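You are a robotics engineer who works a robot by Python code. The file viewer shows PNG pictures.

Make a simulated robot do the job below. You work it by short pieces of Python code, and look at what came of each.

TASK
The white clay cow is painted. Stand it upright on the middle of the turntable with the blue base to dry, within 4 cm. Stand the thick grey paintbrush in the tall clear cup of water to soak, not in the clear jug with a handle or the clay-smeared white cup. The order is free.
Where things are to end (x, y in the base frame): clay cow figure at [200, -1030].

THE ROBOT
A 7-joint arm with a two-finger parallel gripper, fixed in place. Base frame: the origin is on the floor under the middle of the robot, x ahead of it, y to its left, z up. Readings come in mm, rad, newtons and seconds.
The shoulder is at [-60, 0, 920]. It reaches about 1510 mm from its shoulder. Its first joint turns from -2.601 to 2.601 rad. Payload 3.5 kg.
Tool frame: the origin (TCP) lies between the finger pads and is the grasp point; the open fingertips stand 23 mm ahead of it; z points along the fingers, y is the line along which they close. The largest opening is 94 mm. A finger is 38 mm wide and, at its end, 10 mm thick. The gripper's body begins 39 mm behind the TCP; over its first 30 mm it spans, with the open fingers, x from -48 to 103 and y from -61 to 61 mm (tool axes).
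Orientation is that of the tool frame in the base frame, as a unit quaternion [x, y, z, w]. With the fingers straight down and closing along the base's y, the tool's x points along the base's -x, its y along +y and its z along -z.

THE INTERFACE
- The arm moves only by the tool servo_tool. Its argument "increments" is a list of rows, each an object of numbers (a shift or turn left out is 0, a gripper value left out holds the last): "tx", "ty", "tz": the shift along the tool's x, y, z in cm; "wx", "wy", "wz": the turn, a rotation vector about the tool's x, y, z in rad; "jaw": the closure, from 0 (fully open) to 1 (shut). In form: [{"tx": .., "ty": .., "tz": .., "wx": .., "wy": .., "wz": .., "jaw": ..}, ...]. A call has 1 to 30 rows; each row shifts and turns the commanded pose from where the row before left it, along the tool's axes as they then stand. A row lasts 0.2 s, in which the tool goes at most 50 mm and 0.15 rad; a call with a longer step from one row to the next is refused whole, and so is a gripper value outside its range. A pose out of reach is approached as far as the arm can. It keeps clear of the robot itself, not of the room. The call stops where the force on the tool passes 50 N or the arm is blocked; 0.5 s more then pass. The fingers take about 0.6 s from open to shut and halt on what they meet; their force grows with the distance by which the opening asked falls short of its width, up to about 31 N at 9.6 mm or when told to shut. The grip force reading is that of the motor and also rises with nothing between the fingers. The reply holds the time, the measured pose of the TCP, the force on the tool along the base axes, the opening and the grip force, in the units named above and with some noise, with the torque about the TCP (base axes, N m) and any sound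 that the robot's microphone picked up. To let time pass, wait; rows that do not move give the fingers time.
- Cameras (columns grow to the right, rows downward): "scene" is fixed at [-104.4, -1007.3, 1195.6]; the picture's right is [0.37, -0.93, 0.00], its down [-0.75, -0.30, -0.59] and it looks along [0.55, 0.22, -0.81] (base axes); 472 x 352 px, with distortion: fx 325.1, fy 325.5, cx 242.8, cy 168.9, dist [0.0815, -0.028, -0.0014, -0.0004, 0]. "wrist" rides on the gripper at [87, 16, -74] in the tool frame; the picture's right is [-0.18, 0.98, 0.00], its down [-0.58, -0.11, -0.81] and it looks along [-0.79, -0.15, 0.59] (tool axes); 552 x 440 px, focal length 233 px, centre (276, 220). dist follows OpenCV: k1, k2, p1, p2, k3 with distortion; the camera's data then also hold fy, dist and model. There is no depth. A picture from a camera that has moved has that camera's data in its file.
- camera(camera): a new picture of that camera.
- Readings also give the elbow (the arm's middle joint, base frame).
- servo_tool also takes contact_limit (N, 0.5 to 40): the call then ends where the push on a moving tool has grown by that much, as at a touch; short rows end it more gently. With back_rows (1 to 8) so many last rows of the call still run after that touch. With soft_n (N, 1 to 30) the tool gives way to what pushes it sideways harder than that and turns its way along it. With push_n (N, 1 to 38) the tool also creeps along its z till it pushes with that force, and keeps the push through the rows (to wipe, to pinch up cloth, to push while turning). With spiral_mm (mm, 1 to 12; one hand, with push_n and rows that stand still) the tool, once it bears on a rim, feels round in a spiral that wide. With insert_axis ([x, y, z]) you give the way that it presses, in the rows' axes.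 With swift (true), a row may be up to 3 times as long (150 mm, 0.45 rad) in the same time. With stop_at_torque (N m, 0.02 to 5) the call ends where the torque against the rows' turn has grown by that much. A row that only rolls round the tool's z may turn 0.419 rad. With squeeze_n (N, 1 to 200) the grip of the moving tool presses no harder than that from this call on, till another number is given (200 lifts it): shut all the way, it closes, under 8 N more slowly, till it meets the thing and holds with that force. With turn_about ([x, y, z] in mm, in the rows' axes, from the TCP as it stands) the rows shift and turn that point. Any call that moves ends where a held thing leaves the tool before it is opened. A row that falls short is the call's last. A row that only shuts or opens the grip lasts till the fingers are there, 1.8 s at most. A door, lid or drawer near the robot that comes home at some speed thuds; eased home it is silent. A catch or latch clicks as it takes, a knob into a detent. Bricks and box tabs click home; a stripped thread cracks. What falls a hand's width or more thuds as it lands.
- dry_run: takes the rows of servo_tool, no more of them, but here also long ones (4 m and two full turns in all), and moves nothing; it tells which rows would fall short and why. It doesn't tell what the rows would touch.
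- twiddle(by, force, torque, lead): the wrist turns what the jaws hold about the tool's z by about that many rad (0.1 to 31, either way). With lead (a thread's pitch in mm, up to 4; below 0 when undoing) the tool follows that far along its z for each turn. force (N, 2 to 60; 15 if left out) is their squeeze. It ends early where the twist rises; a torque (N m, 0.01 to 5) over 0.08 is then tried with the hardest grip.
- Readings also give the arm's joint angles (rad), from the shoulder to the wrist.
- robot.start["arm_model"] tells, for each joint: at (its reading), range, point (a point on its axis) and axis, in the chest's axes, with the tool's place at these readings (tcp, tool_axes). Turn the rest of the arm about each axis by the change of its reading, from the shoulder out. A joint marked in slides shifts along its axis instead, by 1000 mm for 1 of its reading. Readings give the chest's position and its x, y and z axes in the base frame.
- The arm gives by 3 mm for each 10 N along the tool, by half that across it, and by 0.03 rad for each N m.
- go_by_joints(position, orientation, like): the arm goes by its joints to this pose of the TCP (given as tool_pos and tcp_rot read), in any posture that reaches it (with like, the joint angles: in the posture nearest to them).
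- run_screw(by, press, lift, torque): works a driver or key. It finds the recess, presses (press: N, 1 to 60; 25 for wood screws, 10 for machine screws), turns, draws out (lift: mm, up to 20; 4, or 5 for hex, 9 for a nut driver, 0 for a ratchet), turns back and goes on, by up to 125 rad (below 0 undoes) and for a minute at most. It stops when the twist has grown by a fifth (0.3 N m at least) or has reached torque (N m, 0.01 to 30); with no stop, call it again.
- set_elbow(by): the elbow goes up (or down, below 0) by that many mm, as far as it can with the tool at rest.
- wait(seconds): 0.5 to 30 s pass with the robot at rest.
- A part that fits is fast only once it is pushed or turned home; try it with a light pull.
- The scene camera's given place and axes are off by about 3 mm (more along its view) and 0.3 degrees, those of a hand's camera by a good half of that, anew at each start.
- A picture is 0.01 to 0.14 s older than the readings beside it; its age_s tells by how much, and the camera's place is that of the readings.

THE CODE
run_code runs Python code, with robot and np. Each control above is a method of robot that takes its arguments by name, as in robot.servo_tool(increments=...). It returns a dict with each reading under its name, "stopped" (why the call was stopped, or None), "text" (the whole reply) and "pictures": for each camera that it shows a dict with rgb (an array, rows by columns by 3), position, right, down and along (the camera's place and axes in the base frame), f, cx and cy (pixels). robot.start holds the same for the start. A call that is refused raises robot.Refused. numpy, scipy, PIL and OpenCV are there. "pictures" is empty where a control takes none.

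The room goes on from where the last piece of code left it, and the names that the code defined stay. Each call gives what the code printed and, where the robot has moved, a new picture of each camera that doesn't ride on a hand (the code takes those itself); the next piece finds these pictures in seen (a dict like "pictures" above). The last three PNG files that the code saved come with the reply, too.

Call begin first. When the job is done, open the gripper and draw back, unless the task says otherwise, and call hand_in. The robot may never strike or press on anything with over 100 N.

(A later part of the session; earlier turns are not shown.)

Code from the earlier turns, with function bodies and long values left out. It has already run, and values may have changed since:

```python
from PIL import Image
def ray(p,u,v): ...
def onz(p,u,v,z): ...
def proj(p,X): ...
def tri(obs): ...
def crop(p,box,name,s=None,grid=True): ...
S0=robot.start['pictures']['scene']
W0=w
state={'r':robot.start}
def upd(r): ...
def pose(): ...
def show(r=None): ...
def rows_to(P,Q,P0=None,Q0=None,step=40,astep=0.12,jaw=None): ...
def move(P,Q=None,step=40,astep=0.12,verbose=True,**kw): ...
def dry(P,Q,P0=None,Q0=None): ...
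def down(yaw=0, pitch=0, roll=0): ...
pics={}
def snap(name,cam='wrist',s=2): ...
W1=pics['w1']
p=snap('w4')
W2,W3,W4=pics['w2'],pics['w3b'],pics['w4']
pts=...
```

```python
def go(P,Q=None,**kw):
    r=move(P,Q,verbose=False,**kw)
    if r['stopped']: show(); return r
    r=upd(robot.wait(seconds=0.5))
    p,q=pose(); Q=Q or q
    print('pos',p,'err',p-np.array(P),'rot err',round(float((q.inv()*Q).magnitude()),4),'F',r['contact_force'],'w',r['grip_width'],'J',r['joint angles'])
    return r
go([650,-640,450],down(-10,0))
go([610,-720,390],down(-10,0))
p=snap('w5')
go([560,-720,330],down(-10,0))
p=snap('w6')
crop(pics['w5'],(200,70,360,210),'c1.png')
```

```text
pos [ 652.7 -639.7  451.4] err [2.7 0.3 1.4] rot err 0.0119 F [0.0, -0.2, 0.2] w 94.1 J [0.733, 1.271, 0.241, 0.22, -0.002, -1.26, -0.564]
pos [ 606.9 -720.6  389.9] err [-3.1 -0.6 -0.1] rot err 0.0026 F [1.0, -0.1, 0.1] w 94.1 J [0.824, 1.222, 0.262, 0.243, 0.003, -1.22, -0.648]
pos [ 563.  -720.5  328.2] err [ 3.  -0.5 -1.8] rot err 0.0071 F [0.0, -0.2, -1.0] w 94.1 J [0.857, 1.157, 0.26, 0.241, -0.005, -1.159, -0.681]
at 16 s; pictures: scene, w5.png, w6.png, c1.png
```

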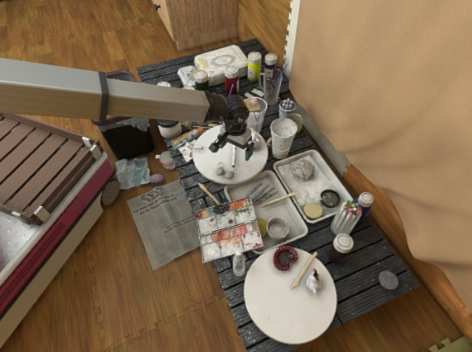

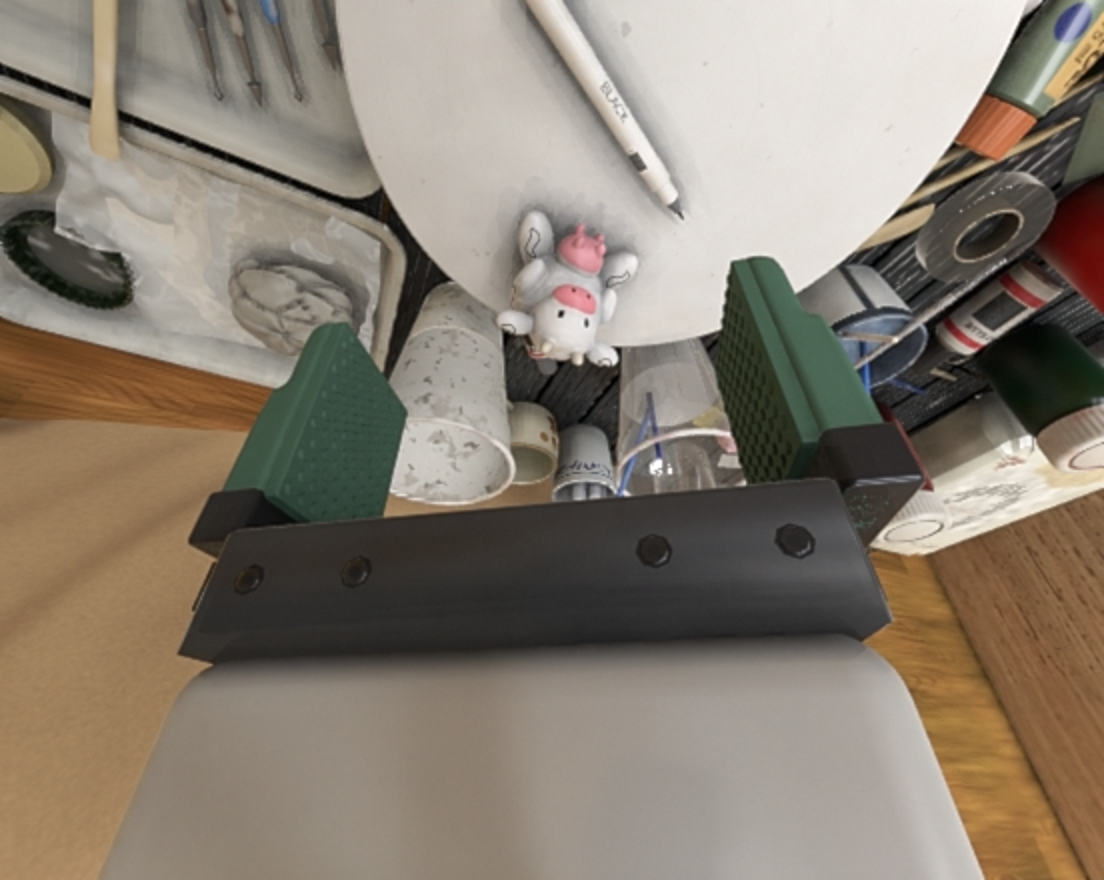

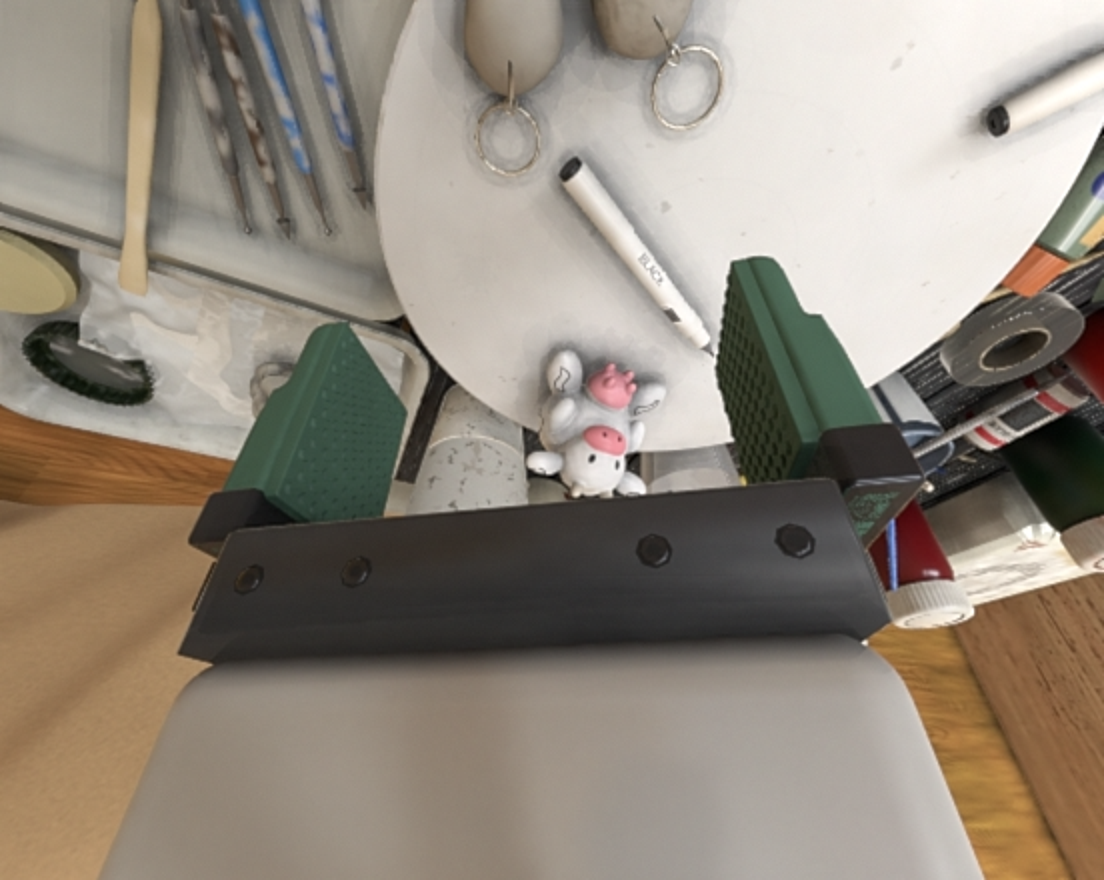

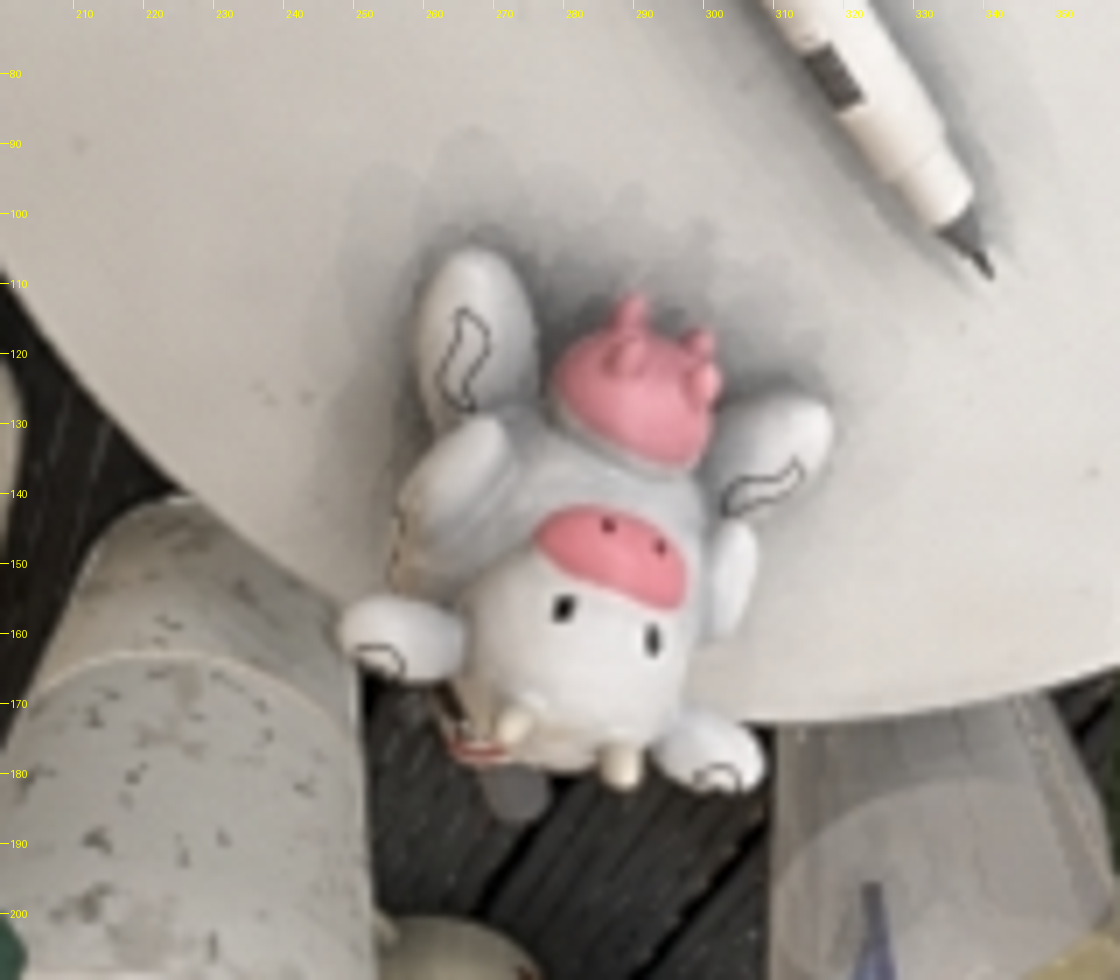

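```python
go([600,-725,410],down(-20,-10))
go([715,-755,400],down(-25,-25))
p=snap('w7')
crop(pics['w7'],(200,20,380,190),'c1.png')
crop(pics['w6'],(240,150,350,255),'c2.png')
```

```text
pos [ 599.8 -727.7  412.8] err [-0.2 -2.7  2.8] rot err 0.002 F [0.0, -0.1, 0.6] w 94.1 J [0.82, 1.25, 0.271, 0.253, -0.08, -1.405, -0.456]
pos [ 715.  -752.8  400.7] err [0.  2.2 0.7] rot err 0.0046 F [0.4, -0.2, 0.6] w 94.1 J [0.75, 1.267, 0.34, 0.323, -0.131, -1.682, -0.304]
at 19 s; pictures: scene, w7.png, c1.png, c2.png
```

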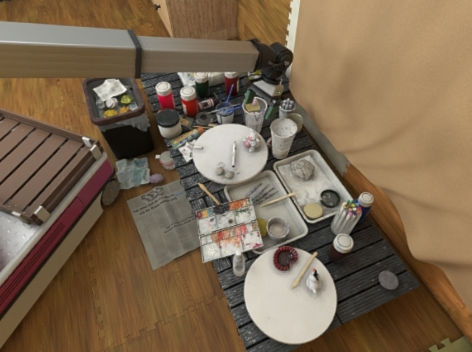

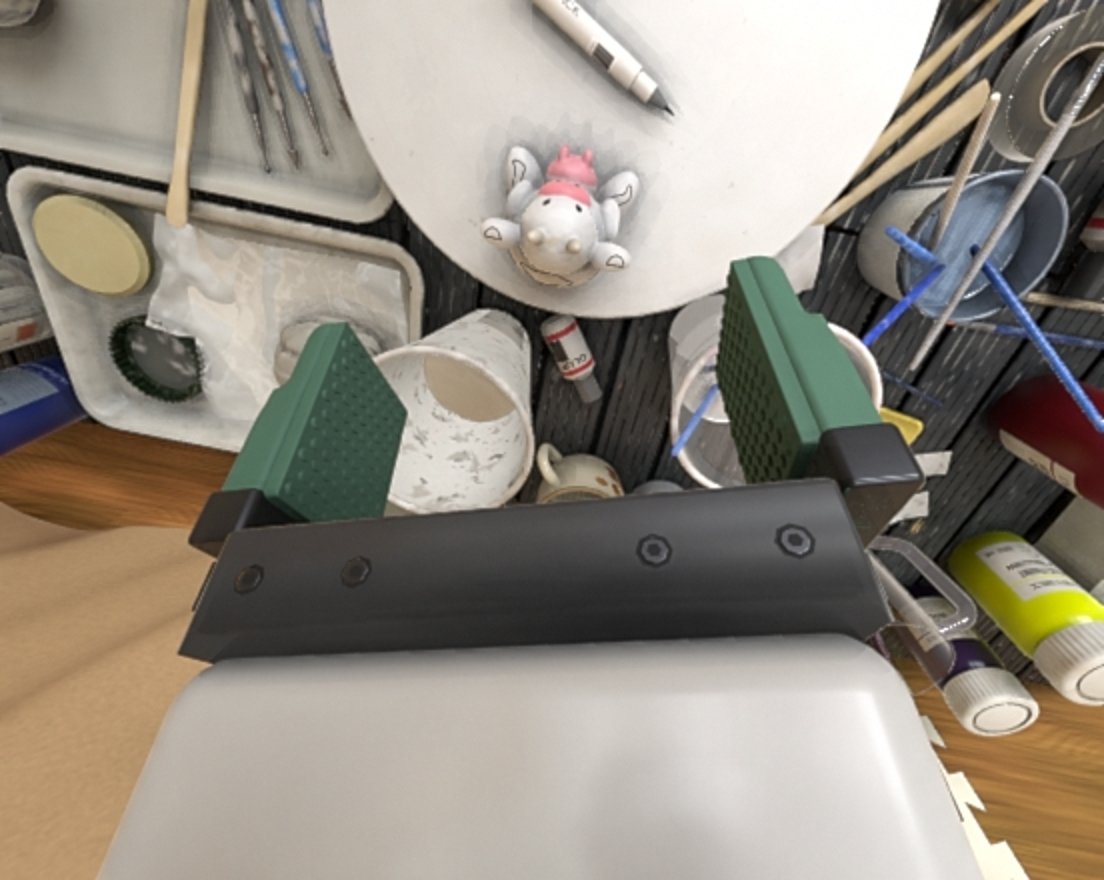

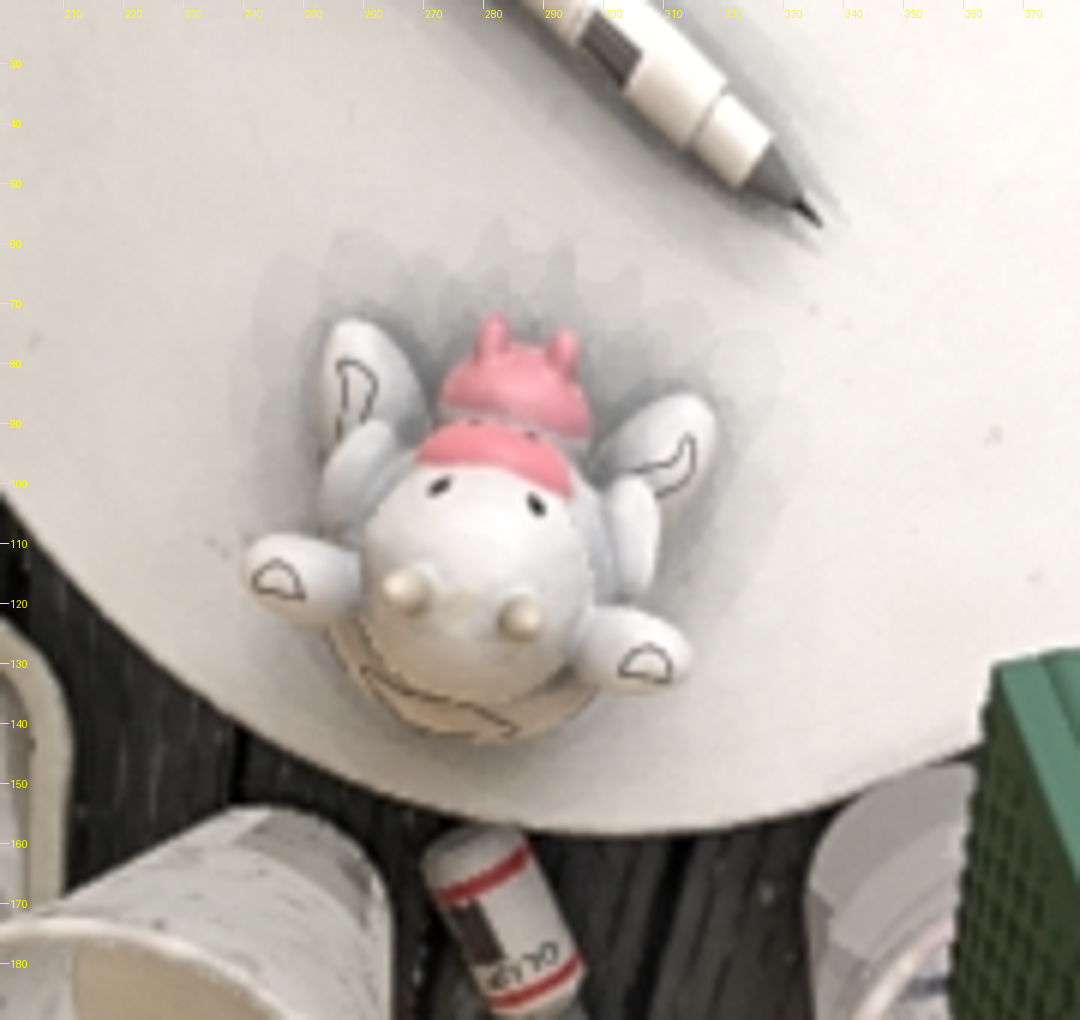

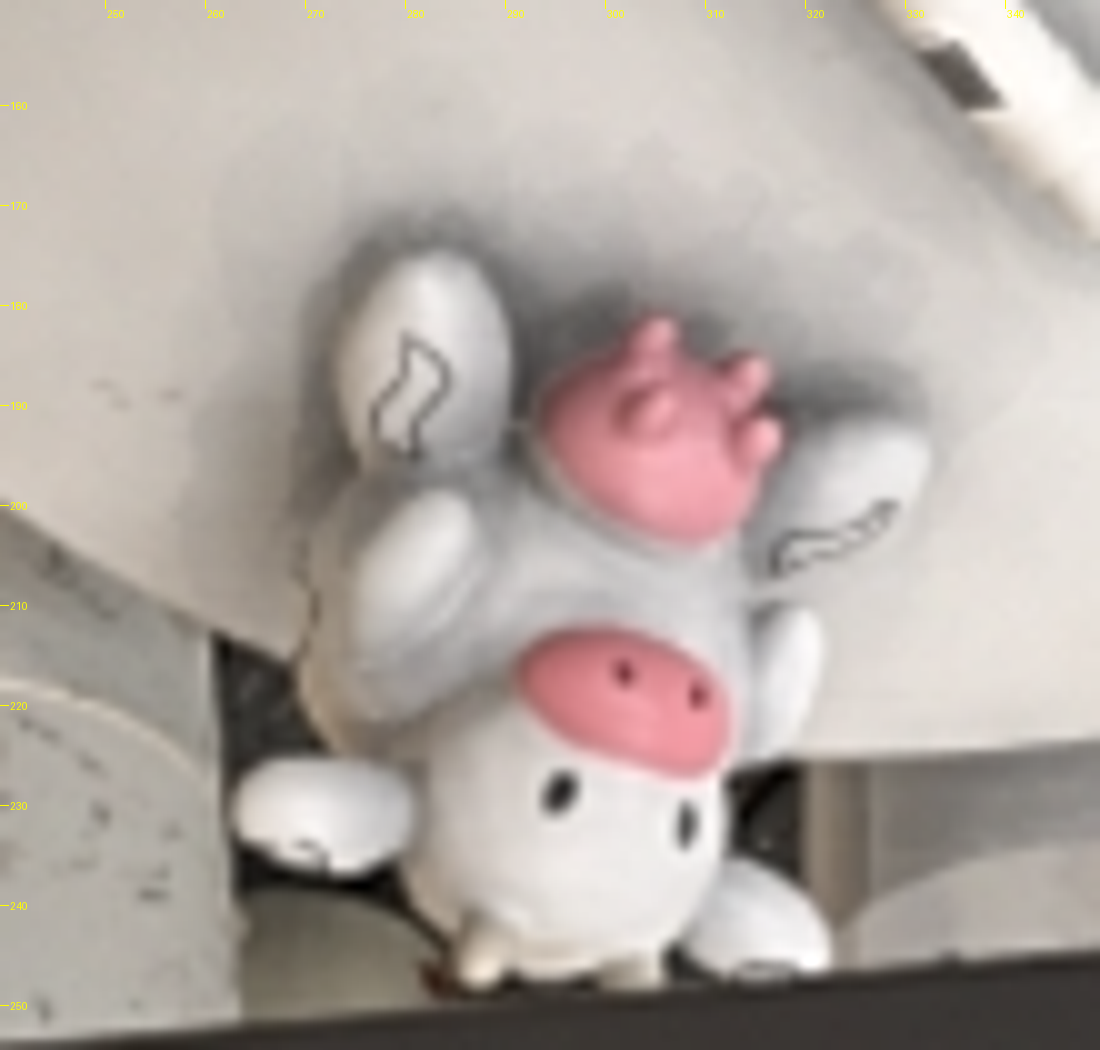

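```python
W5,W6,W7=pics['w5'],pics['w6'],pics['w7']
cow=dict(
 eyeL=[(W5,280,156.3),(W6,295.5,228.7),(W7,272.7,100.2)],
 eyeR=[(W5,292.8,161),(W6,308.2,232),(W7,288.8,103.5)],
 hornL=[(W5,272.5,174),(W6,287,246.5),(W7,266,118)],
 hornR=[(W5,288,180.5),(W7,286,123)],
 earL=[(W5,248,160),(W6,263,230),(W7,239.5,114.5)],
 earR=[(W5,309,179.5),(W6,322.5,245),(W7,314.5,129)],
 footL=[(W5,267.5,107),(W6,282,176.5),(W7,257.5,74)],
 footR=[(W5,317,129),(W6,331,194),(W7,315,87)],
 teat=[(W5,290.5,112),(W6,305.7,182),(W7,281.8,72.5)],
 armL=[(W5,269.5,131),(W6,284.5,200),(W7,263,91)],
 armR=[(W5,305,146),(W6,320,212),(W7,305.5,100.5)],
 nosL=[(W5,286.5,144.5),(W6,302,216.7),(W7,278.5,89.8)],
 pen=[(W5,341.3,109.3),(W7,336.3,57)],
 speck=[(W5,231,126.5),(W6,251,188.7),(W7,235.5,110)],
)
for k,o in cow.items():
    X,e=tri(o); print(k,X,np.round(e,1))
print('back',onz(W7,277,143,230),'sides',onz(W7,253,115,230),onz(W7,303,128,230))
print('head',onz(W7,260,113,262),onz(W7,298,119,262),onz(W7,276,136,262))
from scipy.optimize import least_squares
def fitcircle(obs,x0):
    def f(x):
        return [np.linalg.norm(onz(p,u,v,x[2])[:2]-x[:2])-x[3] for p,u,v in obs]
    s=least_squares(f,x0); return s.x,np.round(s.fun,1)
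tall=[(W3,*uv) for uv in [(114.7,97),(125,80.5),(141,75.3),(165,82.5),(186,99.5),(197.5,125),(190,143),(172,147.5),(148,142),(126,124)]]+[(W2,*uv) for uv in [(208.5,163),(215,151),(232,146.5),(252,153.5),(262,168),(255,182),(238,187.5),(218,181)]]
print('tall',fitcircle(tall,[800,-700,300,45]))
small=[(W3,*uv) for uv in [(240.3,76),(246,58),(265,46),(284,53),(294.5,76),(287,97),(267,105.5),(248,96)]]+[(W4,*uv) for uv in [(223,131),(229,116),(246,108.5),(266,116),(274.5,135),(268,150),(250,156),(231,148)]]+[(W2,*uv) for uv in [(289.5,136),(295,124),(310,119),(323,124),(328,135),(322,148),(307,153.5),(294,148)]]
print('small',fitcircle(small,[820,-570,210,40]))
white=[(W2,*uv) for uv in [(95.5,133),(110,118.5),(140,122),(163,145),(160,165),(140,170),(108,155)]]+[(W1,*uv) for uv in [(219,204),(225,194),(240,190.5),(259,197),(265,209),(258,219),(243,222.5),(226,216)]]+[(W7,*uv) for uv in [(190,178),(215,173),(250,189),(265.5,222),(255,248)]]
print('white',fitcircle(white,[720,-840,300,45]))
```

```text
eyeL [ 674.093 -741.509  266.087] [0.7 0.5 1.1]
eyeR [ 684.708 -730.795  266.131] [0.8 0.4 1. ]
hornL [ 682.47  -753.455  280.051] [0.5 1.  1.2]
hornR [ 696.178 -740.469  280.552] [0.8 0.8]
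earL [ 666.235 -774.789  265.392] [0.8 0.5 1.1]
earR [ 716.98  -721.943  266.132] [0.2 0.5 0.5]
footL [ 644.035 -744.827  217.348] [0.3 0.6 0.7]
footR [ 688.55  -700.874  218.092] [0.2 0.2 0.3]
teat [ 657.553 -722.922  219.928] [0.6 0.4 0.7]
armL [ 660.974 -748.193  235.472] [0.9 0.6 1.5]
armR [ 692.632 -716.814  237.076] [1.2 0.2 1.2]
nosL [ 669.929 -732.78   255.784] [0.6 0.4 0.8]
pen [ 677.82  -670.082  213.112] [0.8 0.8]
speck [ 655.739 -790.672  209.481] [5.6 2.2 3.4]
back [ 712.111 -764.642  230.   ] sides [ 673.215 -769.767  230.   ] [ 714.886 -731.743  230.   ]
head [ 676.354 -757.171  262.   ] [ 701.187 -729.975  262.   ] [ 702.196 -756.32   262.   ]
tall (array([ 818.399, -702.805,  287.967,   48.25 ]), array([ 0.9, -0.7,  0. , -0.9, -1. ,  0.2,  0.8, -0.8,  0.6,  0.3, -0.8,
        0.5,  0.5,  0.2,  1.4, -0.8, -0.2, -0.3]))
small (array([ 829.981, -563.447,  213.021,   38.737]), array([ 0.1, -0.7,  0.1, -0.4, -0.6, -0.2,  0.3,  0.4, -0.1, -0.4,  0.7,
        0.3, -0.4,  1.2,  1.9,  1.1, -1.1,  2. ,  0.6, -0.7, -0.6,  0.3,
       -0.9, -2.7]))
white (array([ 735.385, -849.876,  293.875,   51.294]), array([-1. , -3.4,  1.8,  0.2, -1.4,  1.3,  1.4, -2.1,  1.6,  3.1,  1.1,
       -1.4,  0.6,  3.5, -1.9, -0. ,  0.1, -1. , -1.7, -0.7]))
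at 19 s; pictures: none, as the robot has not moved
```

```python
go([600,-780,420],down(10,0))
go([575,-850,400],down(55,10))
go([580,-858,325],down(55,10))
p=snap('w8')
uv=proj(p,[692,-746,245])[0]; print(uv)
u,v=uv.astype(int)
crop(p,(u-60,v-55,u+60,v+55),'c1.png')
```

```text
pos [ 598.2 -780.7  419.2] err [-1.8 -0.7 -0.8] rot err 0.0074 F [0.4, -0.3, 0.0] w 94.1 J [0.869, 1.26, 0.274, 0.257, -0.003, -1.257, -1.037]
pos [ 575.2 -849.9  398.6] err [ 0.2  0.1 -1.4] rot err 0.0029 F [-0.5, 0.5, -1.5] w 94.1 J [0.955, 1.253, 0.3, 0.284, 0.168, -1.318, -1.965]
pos [ 576.5 -855.   327.3] err [-3.5  3.   2.3] rot err 0.0029 F [-0.5, 0.2, 0.0] w 94.1 J [0.956, 1.197, 0.316, 0.3, 0.171, -1.262, -1.977]
[270.91  210.796]
at 25 s; pictures: scene, w8.png, c1.png
```

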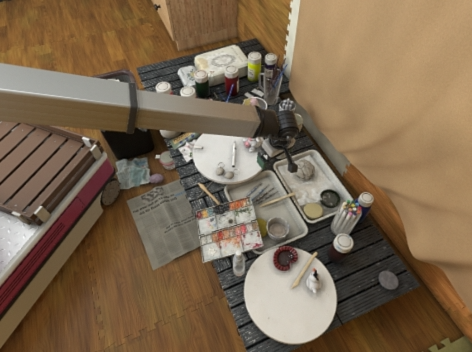

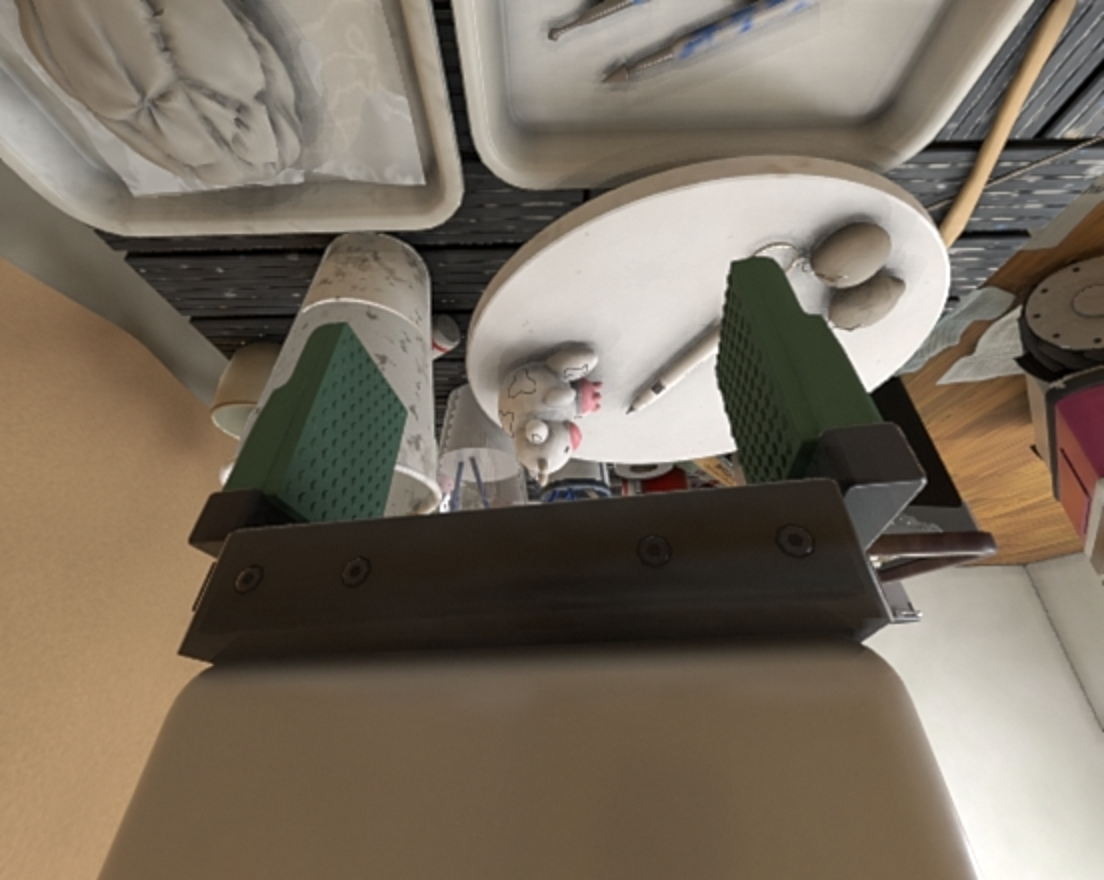

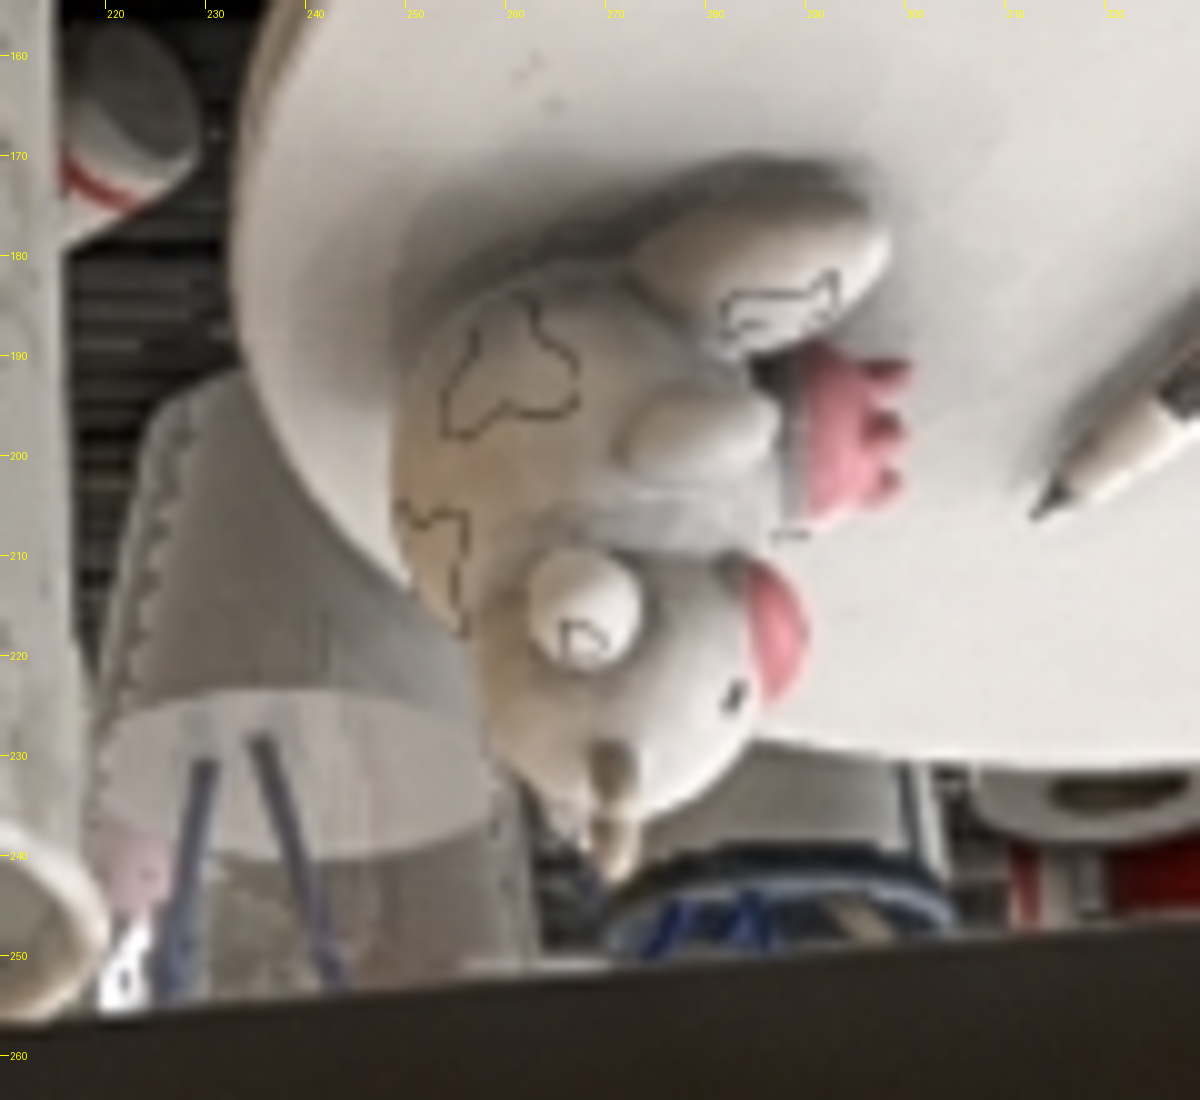

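```python
W8=pics['w8']
c0=np.array([689.3,-747.0,0]); lat=np.array([0.70,0.714,0]); lat/=np.linalg.norm(lat); fw=np.array([-lat[1],lat[0],0])
def onplane(p,u,v,P0,n):
    o,d=ray(p,u,v); return o+d*((P0-o)@n)/(d@n)
for nm,(u,v) in dict(snout=(290,218),headback=(257,221),neck=(256.5,218),b1=(252,213),b2=(249,206),b3=(248.5,199),teat=(300,198),udder=(293,204),horn=(271,238),chin=(286,211),headtop=(270,236)).items():
    X=onplane(W8,u,v,c0,lat); print(nm,X,round((X-c0)@fw,1))
print(tri([(W5,280,156.3),(W6,295.5,228.7),(W7,272.7,100.2),(W8,283,224)]))
print(tri([(W5,341.3,109.3),(W7,336.3,57),(W8,312.7,206)]))
print(tri([(W5,232.5,126),(W6,255.5,189),(W7,236.5,112),(W8,265,165)]))
# far turntable top
obs=[(W7,*uv) for uv in [(200,103),(230,135),(260,151.5),(300,158),(340,153)]]+[(W7,163,10),(W7,468,10)]+[(W1,*uv) for uv in [(241,110),(330,28),(401,100),(310,181),(255,68)]]+[(W5,*uv) for uv in [(168,10),(200,108),(320,172),(500,30)]]+[(W8,*uv) for uv in [(390,87),(300,110),(473,130),(310,231)]]
print(fitcircle(obs,[620,-670,208,140]))
```

```text
snout [ 673.54  -731.549  257.479] 22.1
headback [ 702.556 -759.996  259.954] -18.6
neck [ 703.006 -760.437  255.802] -19.2
b1 [ 707.037 -764.389  248.574] -24.8
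b2 [ 709.843 -767.141  238.355] -28.8
b3 [ 710.439 -767.724  227.947] -29.6
teat [ 663.145 -721.357  229.236] 36.6
udder [ 669.973 -728.052  237.755] 27.1
horn [ 690.685 -748.358  283.025] -1.9
chin [ 676.684 -734.632  247.483] 17.7
headtop [ 691.489 -749.146  280.427] -3.1
(array([ 674.507, -741.643,  266.85 ]), [1.1922358566267854, 0.7326010788767793, 1.2218877868256366, 2.002880840430841])
(array([ 678.115, -670.46 ,  214.478]), [1.2268152619310546, 0.9542188957801788, 1.291745088125555])
(array([ 656.881, -787.276,  212.939]), [6.932896720195667, 4.74829931568434, 2.5993746528182506, 2.669206907234158])
(array([ 625.733, -671.85 ,  209.669,  145.397]), array([-0. ,  1.8,  1.8,  0.1,  1.4, -2.5,  2.7,  1.6,  3.4, -1.8, -2.8,
        5.4,  0.4, -0.1, -2.3, -1.1, -2.5, -3.3, -3.5,  1.3]))
at 25 s; pictures: none, as the robot has not moved
```

```python
go([560,-860,450],down(46,0))
go([230,-1010,450],down(30,-15))
p=snap('w9')
go([150,-1070,380],down(30,-5))
p=snap('w10')
```

```text
pos [ 561.9 -863.   446.8] err [ 1.9 -3.  -3.2] rot err 0.0052 F [0.5, 1.1, -0.7] w 94.1 J [0.946, 1.297, 0.29, 0.274, 0.002, -1.3, -1.751]
pos [  230.5 -1007.1   453. ] err [0.5 2.9 3. ] rot err 0.0036 F [-0.5, 0.4, -0.5] w 94.1 J [1.248, 1.292, 0.278, 0.264, -0.272, -1.25, -1.686]
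pos [  149.1 -1070.1   378.9] err [-0.9 -0.1 -1.1] rot err 0.0038 F [0.8, 0.3, -0.4] w 94.1 J [1.365, 1.244, 0.309, 0.295, -0.093, -1.216, -1.855]
at 32 s; pictures: scene, w9.png, w10.png
```

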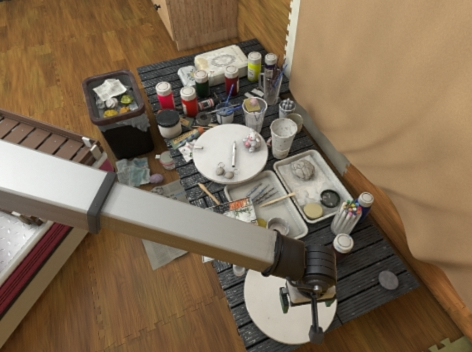

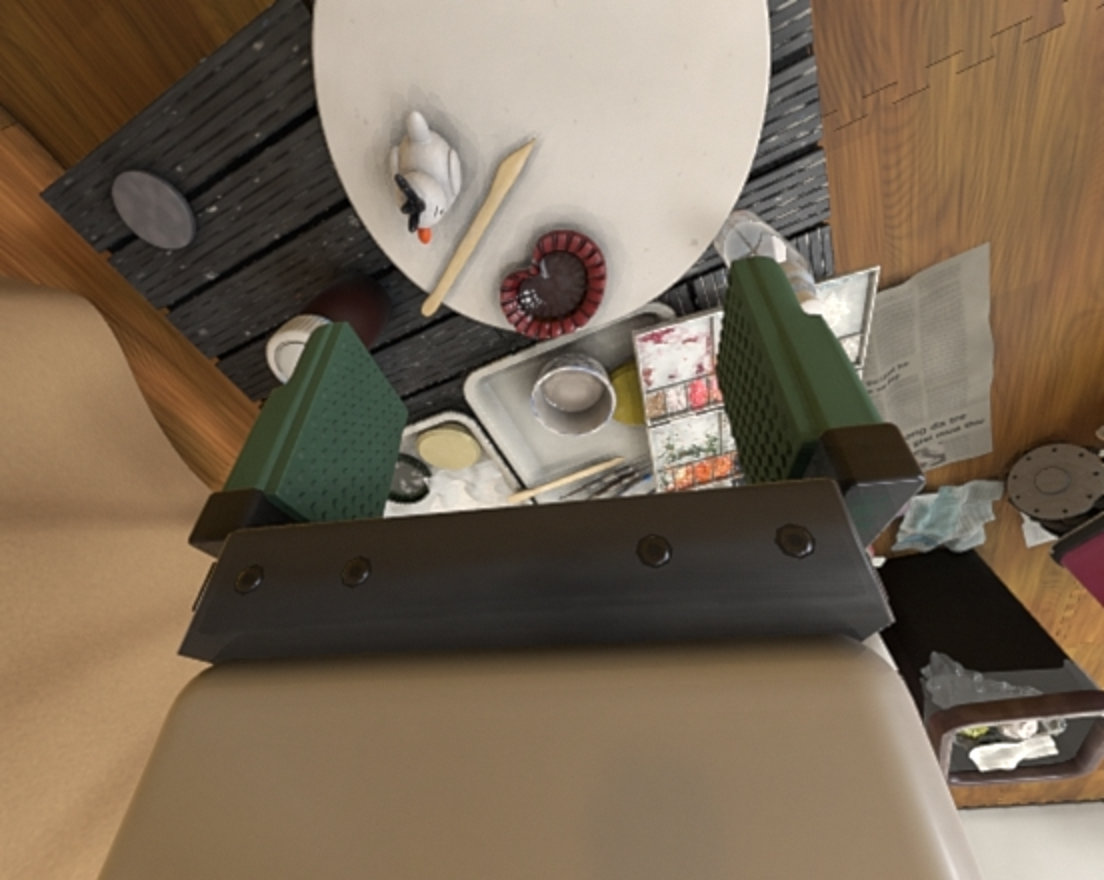

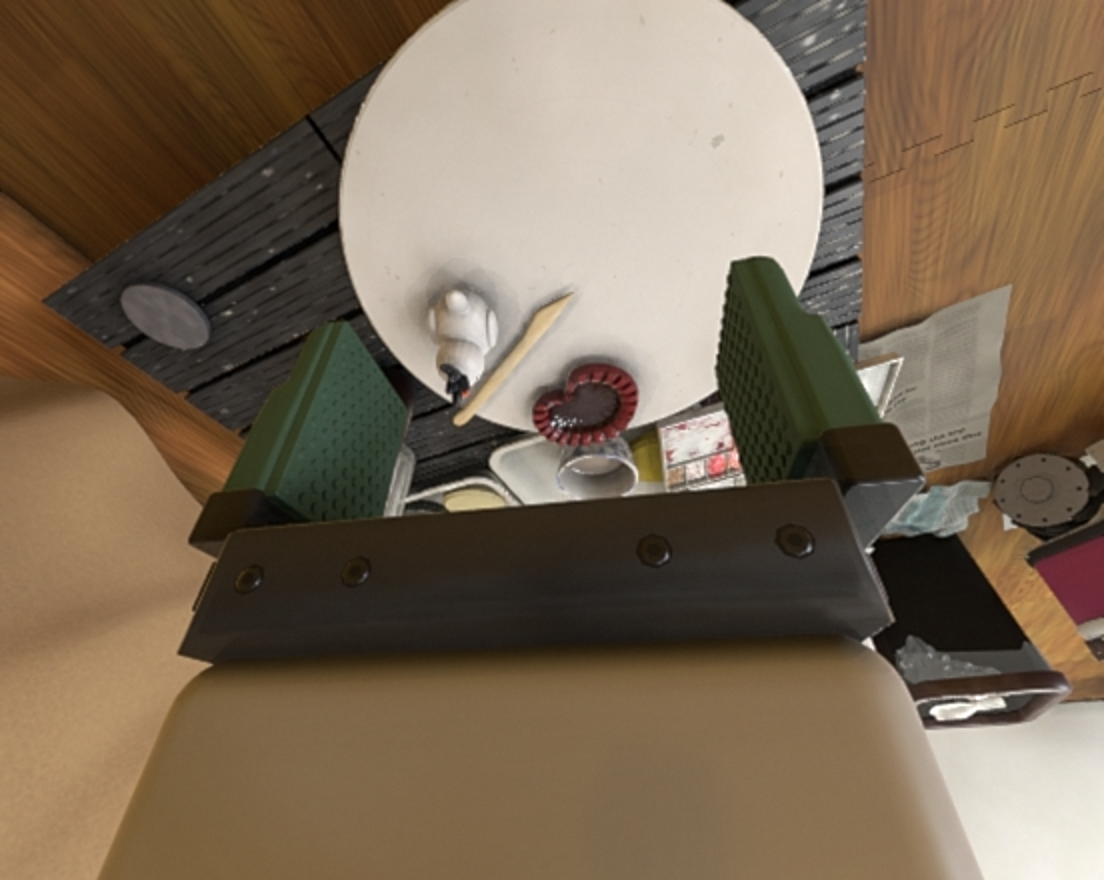

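```python
W9,W10=pics['w9'],pics['w10']
print('tool tip',tri([(W9,267.5,69.5),(W10,286.5,145.5),(S0,291,288.5)]))
print('tool tip',tri([(W9,267.5,69.5),(W10,286.5,145.5)]))
print('tool end',tri([(W9,213,157),(W10,229,212),(S0,316,252.5)]))
print('duck tail',tri([(W9,207.5,59),(W10,228,149),(S0,314.5,292)]))
print('duck beak',tri([(W9,212,118),(W10,231,199)]))
print('speck',tri([(W10,358.5,70),(S0,268.5,318.3),(W0,113.5,114)]))
obs=[(W9,*uv) for uv in [(156.5,20),(175,100),(220,152),(340,140),(370,97),(385,20)]]+[(W10,*uv) for uv in [(170.5,100),(190,38),(230,0),(365,0),(400,40),(411.5,95),(185,165),(255,213),(340,205)]]
print(fitcircle(obs,[200,-1030,208,140]))
obs2=[(S0,*uv) for uv in [(244,291),(296,343.5),(337,300),(262,257),(255,322),(325,332)]]
print(fitcircle(obs+obs2,[200,-1030,208,140]))
crop(W10,(160,0,420,230),'c1.png')
```

```text
tool tip (array([  212.992, -1036.9  ,   205.784]), [2.214161541035248, 1.330406844392741, 3.2743152291394906])
tool tip (array([  211.079, -1038.389,   207.963]), [0.4184066221441228, 0.41840662214444435])
tool end (array([  347.819, -1080.158,   211.117]), [1.5352393047957993, 2.188118806603363, 3.6930515500532968])
duck tail (array([  220.21 , -1101.275,   238.178]), [1.469878022198371, 2.122793666433668, 3.547206947635326])
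duck beak (array([  275.702, -1085.601,   254.041]), [1.3448300534191975, 1.3448300534189461])
speck (array([  113.217, -1002.127,   211.158]), [2.603516225458277, 3.768176706958157, 2.0904416552538554])
(array([  208.25 , -1037.377,   203.931,   136.108]), array([-0.9, -1.3,  0. ,  0.3, -0.1,  0.4, -0.7, -0.5, -0.8,  1. ,  0.9,
       -0.8,  4. , -0.4, -1. ]))
(array([  206.895, -1037.036,   207.122,   134.354]), array([-0.2, -0. ,  1.5,  1. ,  0.1,  0.1,  0.4,  0.6,  0.2,  1.3,  0.8,
       -1.3,  4.7, -0.7, -2. ,  3.6, -2.2, -3.3, -3.2,  0.4, -1.9]))
at 32 s; pictures: c1.png
```

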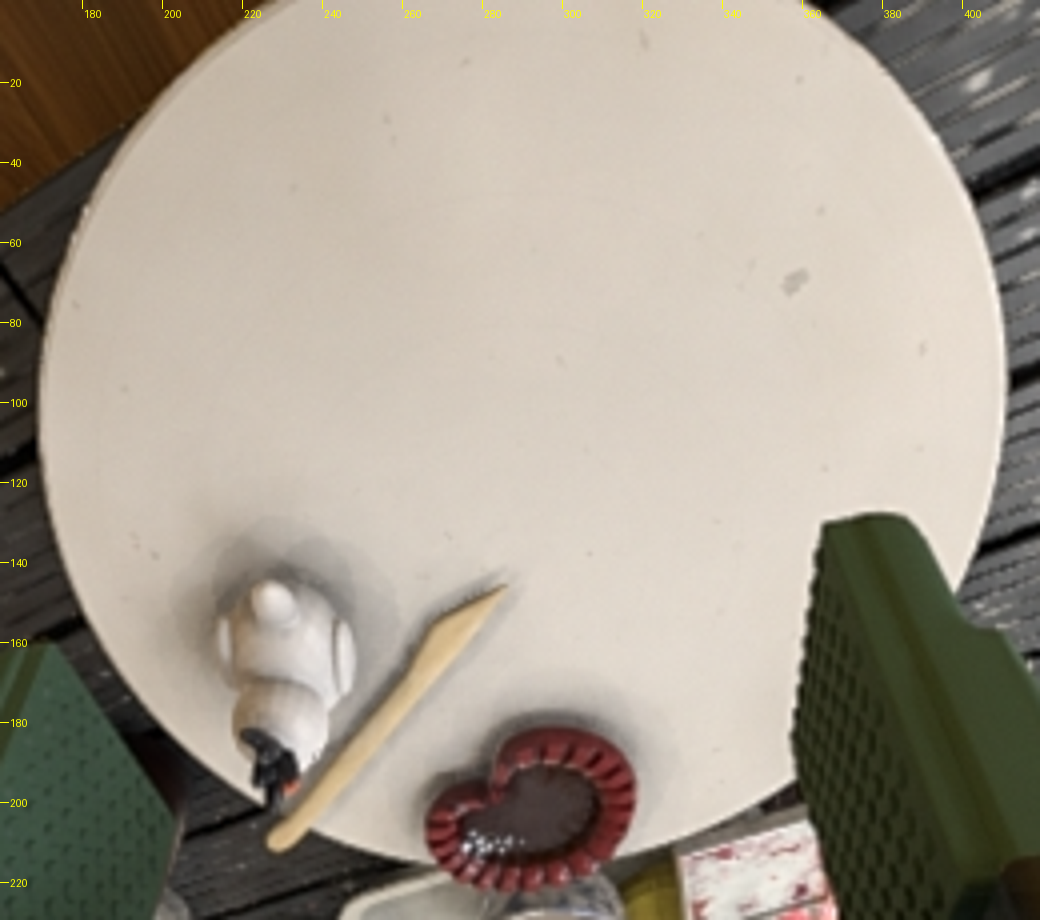

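```python
print('duck top',tri([(W9,206.5,114),(W10,227.5,201)]))
yawc=np.degrees(np.arctan2(lat[1],lat[0])); print(yawc)
Qc=down(yawc,0,-10); zc=Qc.apply([0,0,1]); print(zc)
Pc=c0+4.5*fw+np.array([0,0,273]); print(Pc)
go([180,-1040,450],down(40,0))
go([600,-760,450],Qc)
def jaw(width=None,val=None,n=3,**kw):
    j=val if val is not None else 1-width/94.
    r=upd(robot.servo_tool(increments=[{'jaw':float(j)}]*n,**kw)); print('jaw',r['grip_width'],r['grip_force'],r['contact_force'],r['stopped']); return r
jaw(64)
go(Pc-zc*85,Qc)
go(Pc-zc*85,Qc)
p=snap('w11')
```

```text
duck top (array([  269.154, -1089.718,   265.504]), [0.9390299585072261, 0.9390299585075096])
45.567266409857936
[ 0.124 -0.122 -0.985]
[ 686.087 -743.85   273.   ]
pos [  181.  -1038.3   448. ] err [ 1.   1.7 -2. ] rot err 0.0037 F [-0.4, -0.2, 0.7] w 94.1 J [1.342, 1.299, 0.29, 0.276, 0.0, -1.293, -2.042]
pos [ 600.7 -762.4  447.6] err [ 0.7 -2.4 -2.4] rot err 0.0011 F [0.6, 0.2, 0.6] w 94.1 J [0.859, 1.272, 0.248, 0.236, 0.016, -1.096, -1.658]
jaw 63.8 0.0 [0.4, 0.4, 0.5] None
pos [ 673.7 -733.2  357.4] err [-1.847  0.317  0.691] rot err 0.0011 F [0.4, 0.1, 0.1] w 63.8 J [0.785, 1.199, 0.276, 0.265, 0.002, -1.025, -1.58]
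pos [ 676.2 -734.6  356. ] err [ 0.653 -1.083 -0.709] rot err 0.0011 F [0.3, -0.4, -0.1] w 63.8 J [0.784, 1.201, 0.278, 0.265, 0.002, -1.025, -1.578]
at 41 s; pictures: scene, w11.png
```

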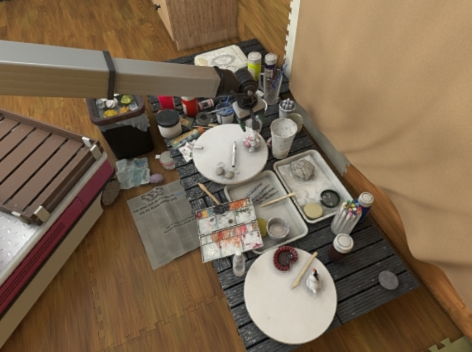

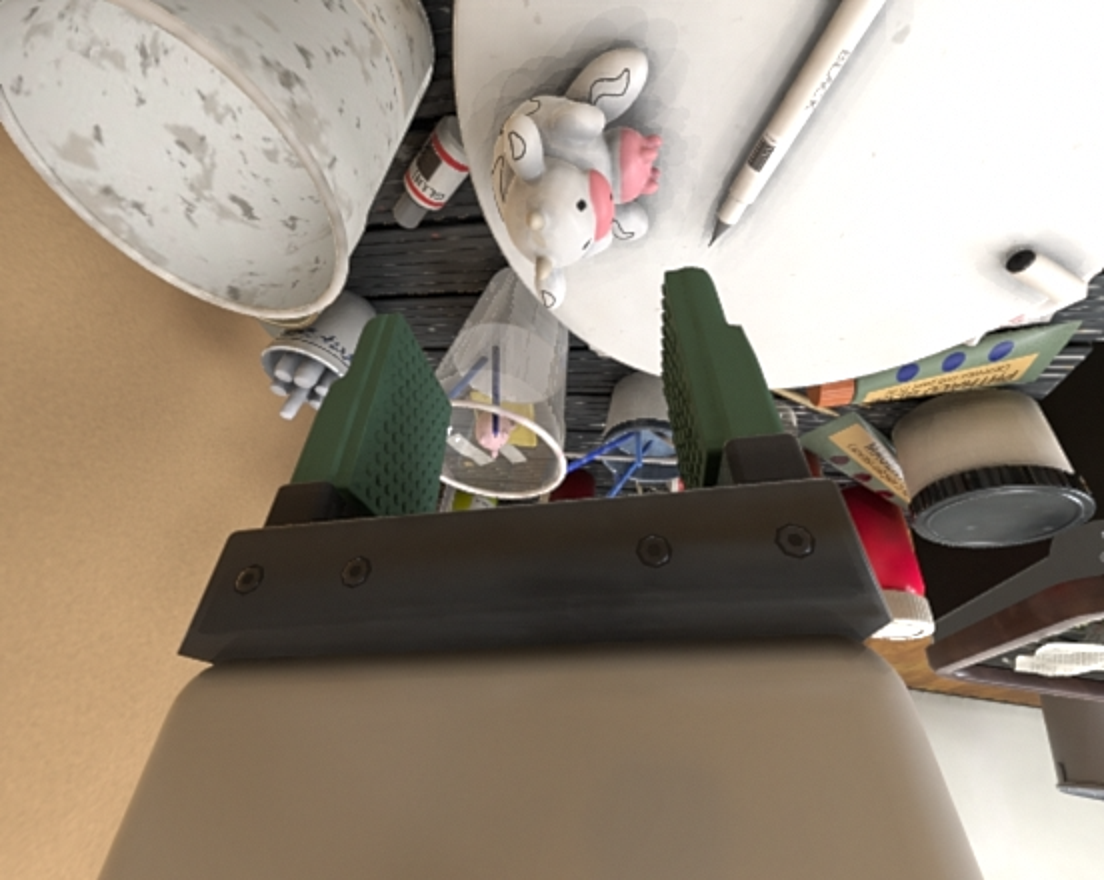

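```python
from PIL import ImageDraw
def overlay(p,box,name,pts=(),lines=(),s=None):
    s=crop(p,box,name,s); im=Image.open(name); d=ImageDraw.Draw(im)
    f=lambda uv:((uv[0]-box[0]+.5)*s,(uv[1]-box[1]+.5)*s)
    for X in pts:
        x,y=f(proj(p,X)[0]); d.ellipse([x-3,y-3,x+3,y+3],outline=(0,255,0))
    for L in lines:
        d.line([f(uv) for uv in proj(p,L)],fill=(255,0,0),width=1)
    im.save(name)
def padlines(P,Q,w):
    return [P+Q.apply([[19,s*w/2,-23],[19,s*w/2,23],[-19,s*w/2,23],[-19,s*w/2,-23]]) for s in (1,-1)]
cowp={k:tri(o)[0] for k,o in cow.items()}
go(Pc-zc*40,Qc,step=20)
p=snap('w12')
P,Q=pose()
overlay(p,(160,80,390,270),'c1.png',list(cowp.values()),padlines(P,Q,state['r']['grip_width']))
```

```text
pos [ 680.3 -737.7  313.7] err [-0.827  1.287  1.308] rot err 0.0011 F [0.4, 0.2, -0.3] w 63.8 J [0.784, 1.166, 0.288, 0.276, 0.002, -0.99, -1.578]
at 43 s; pictures: scene, w12.png, c1.png
```

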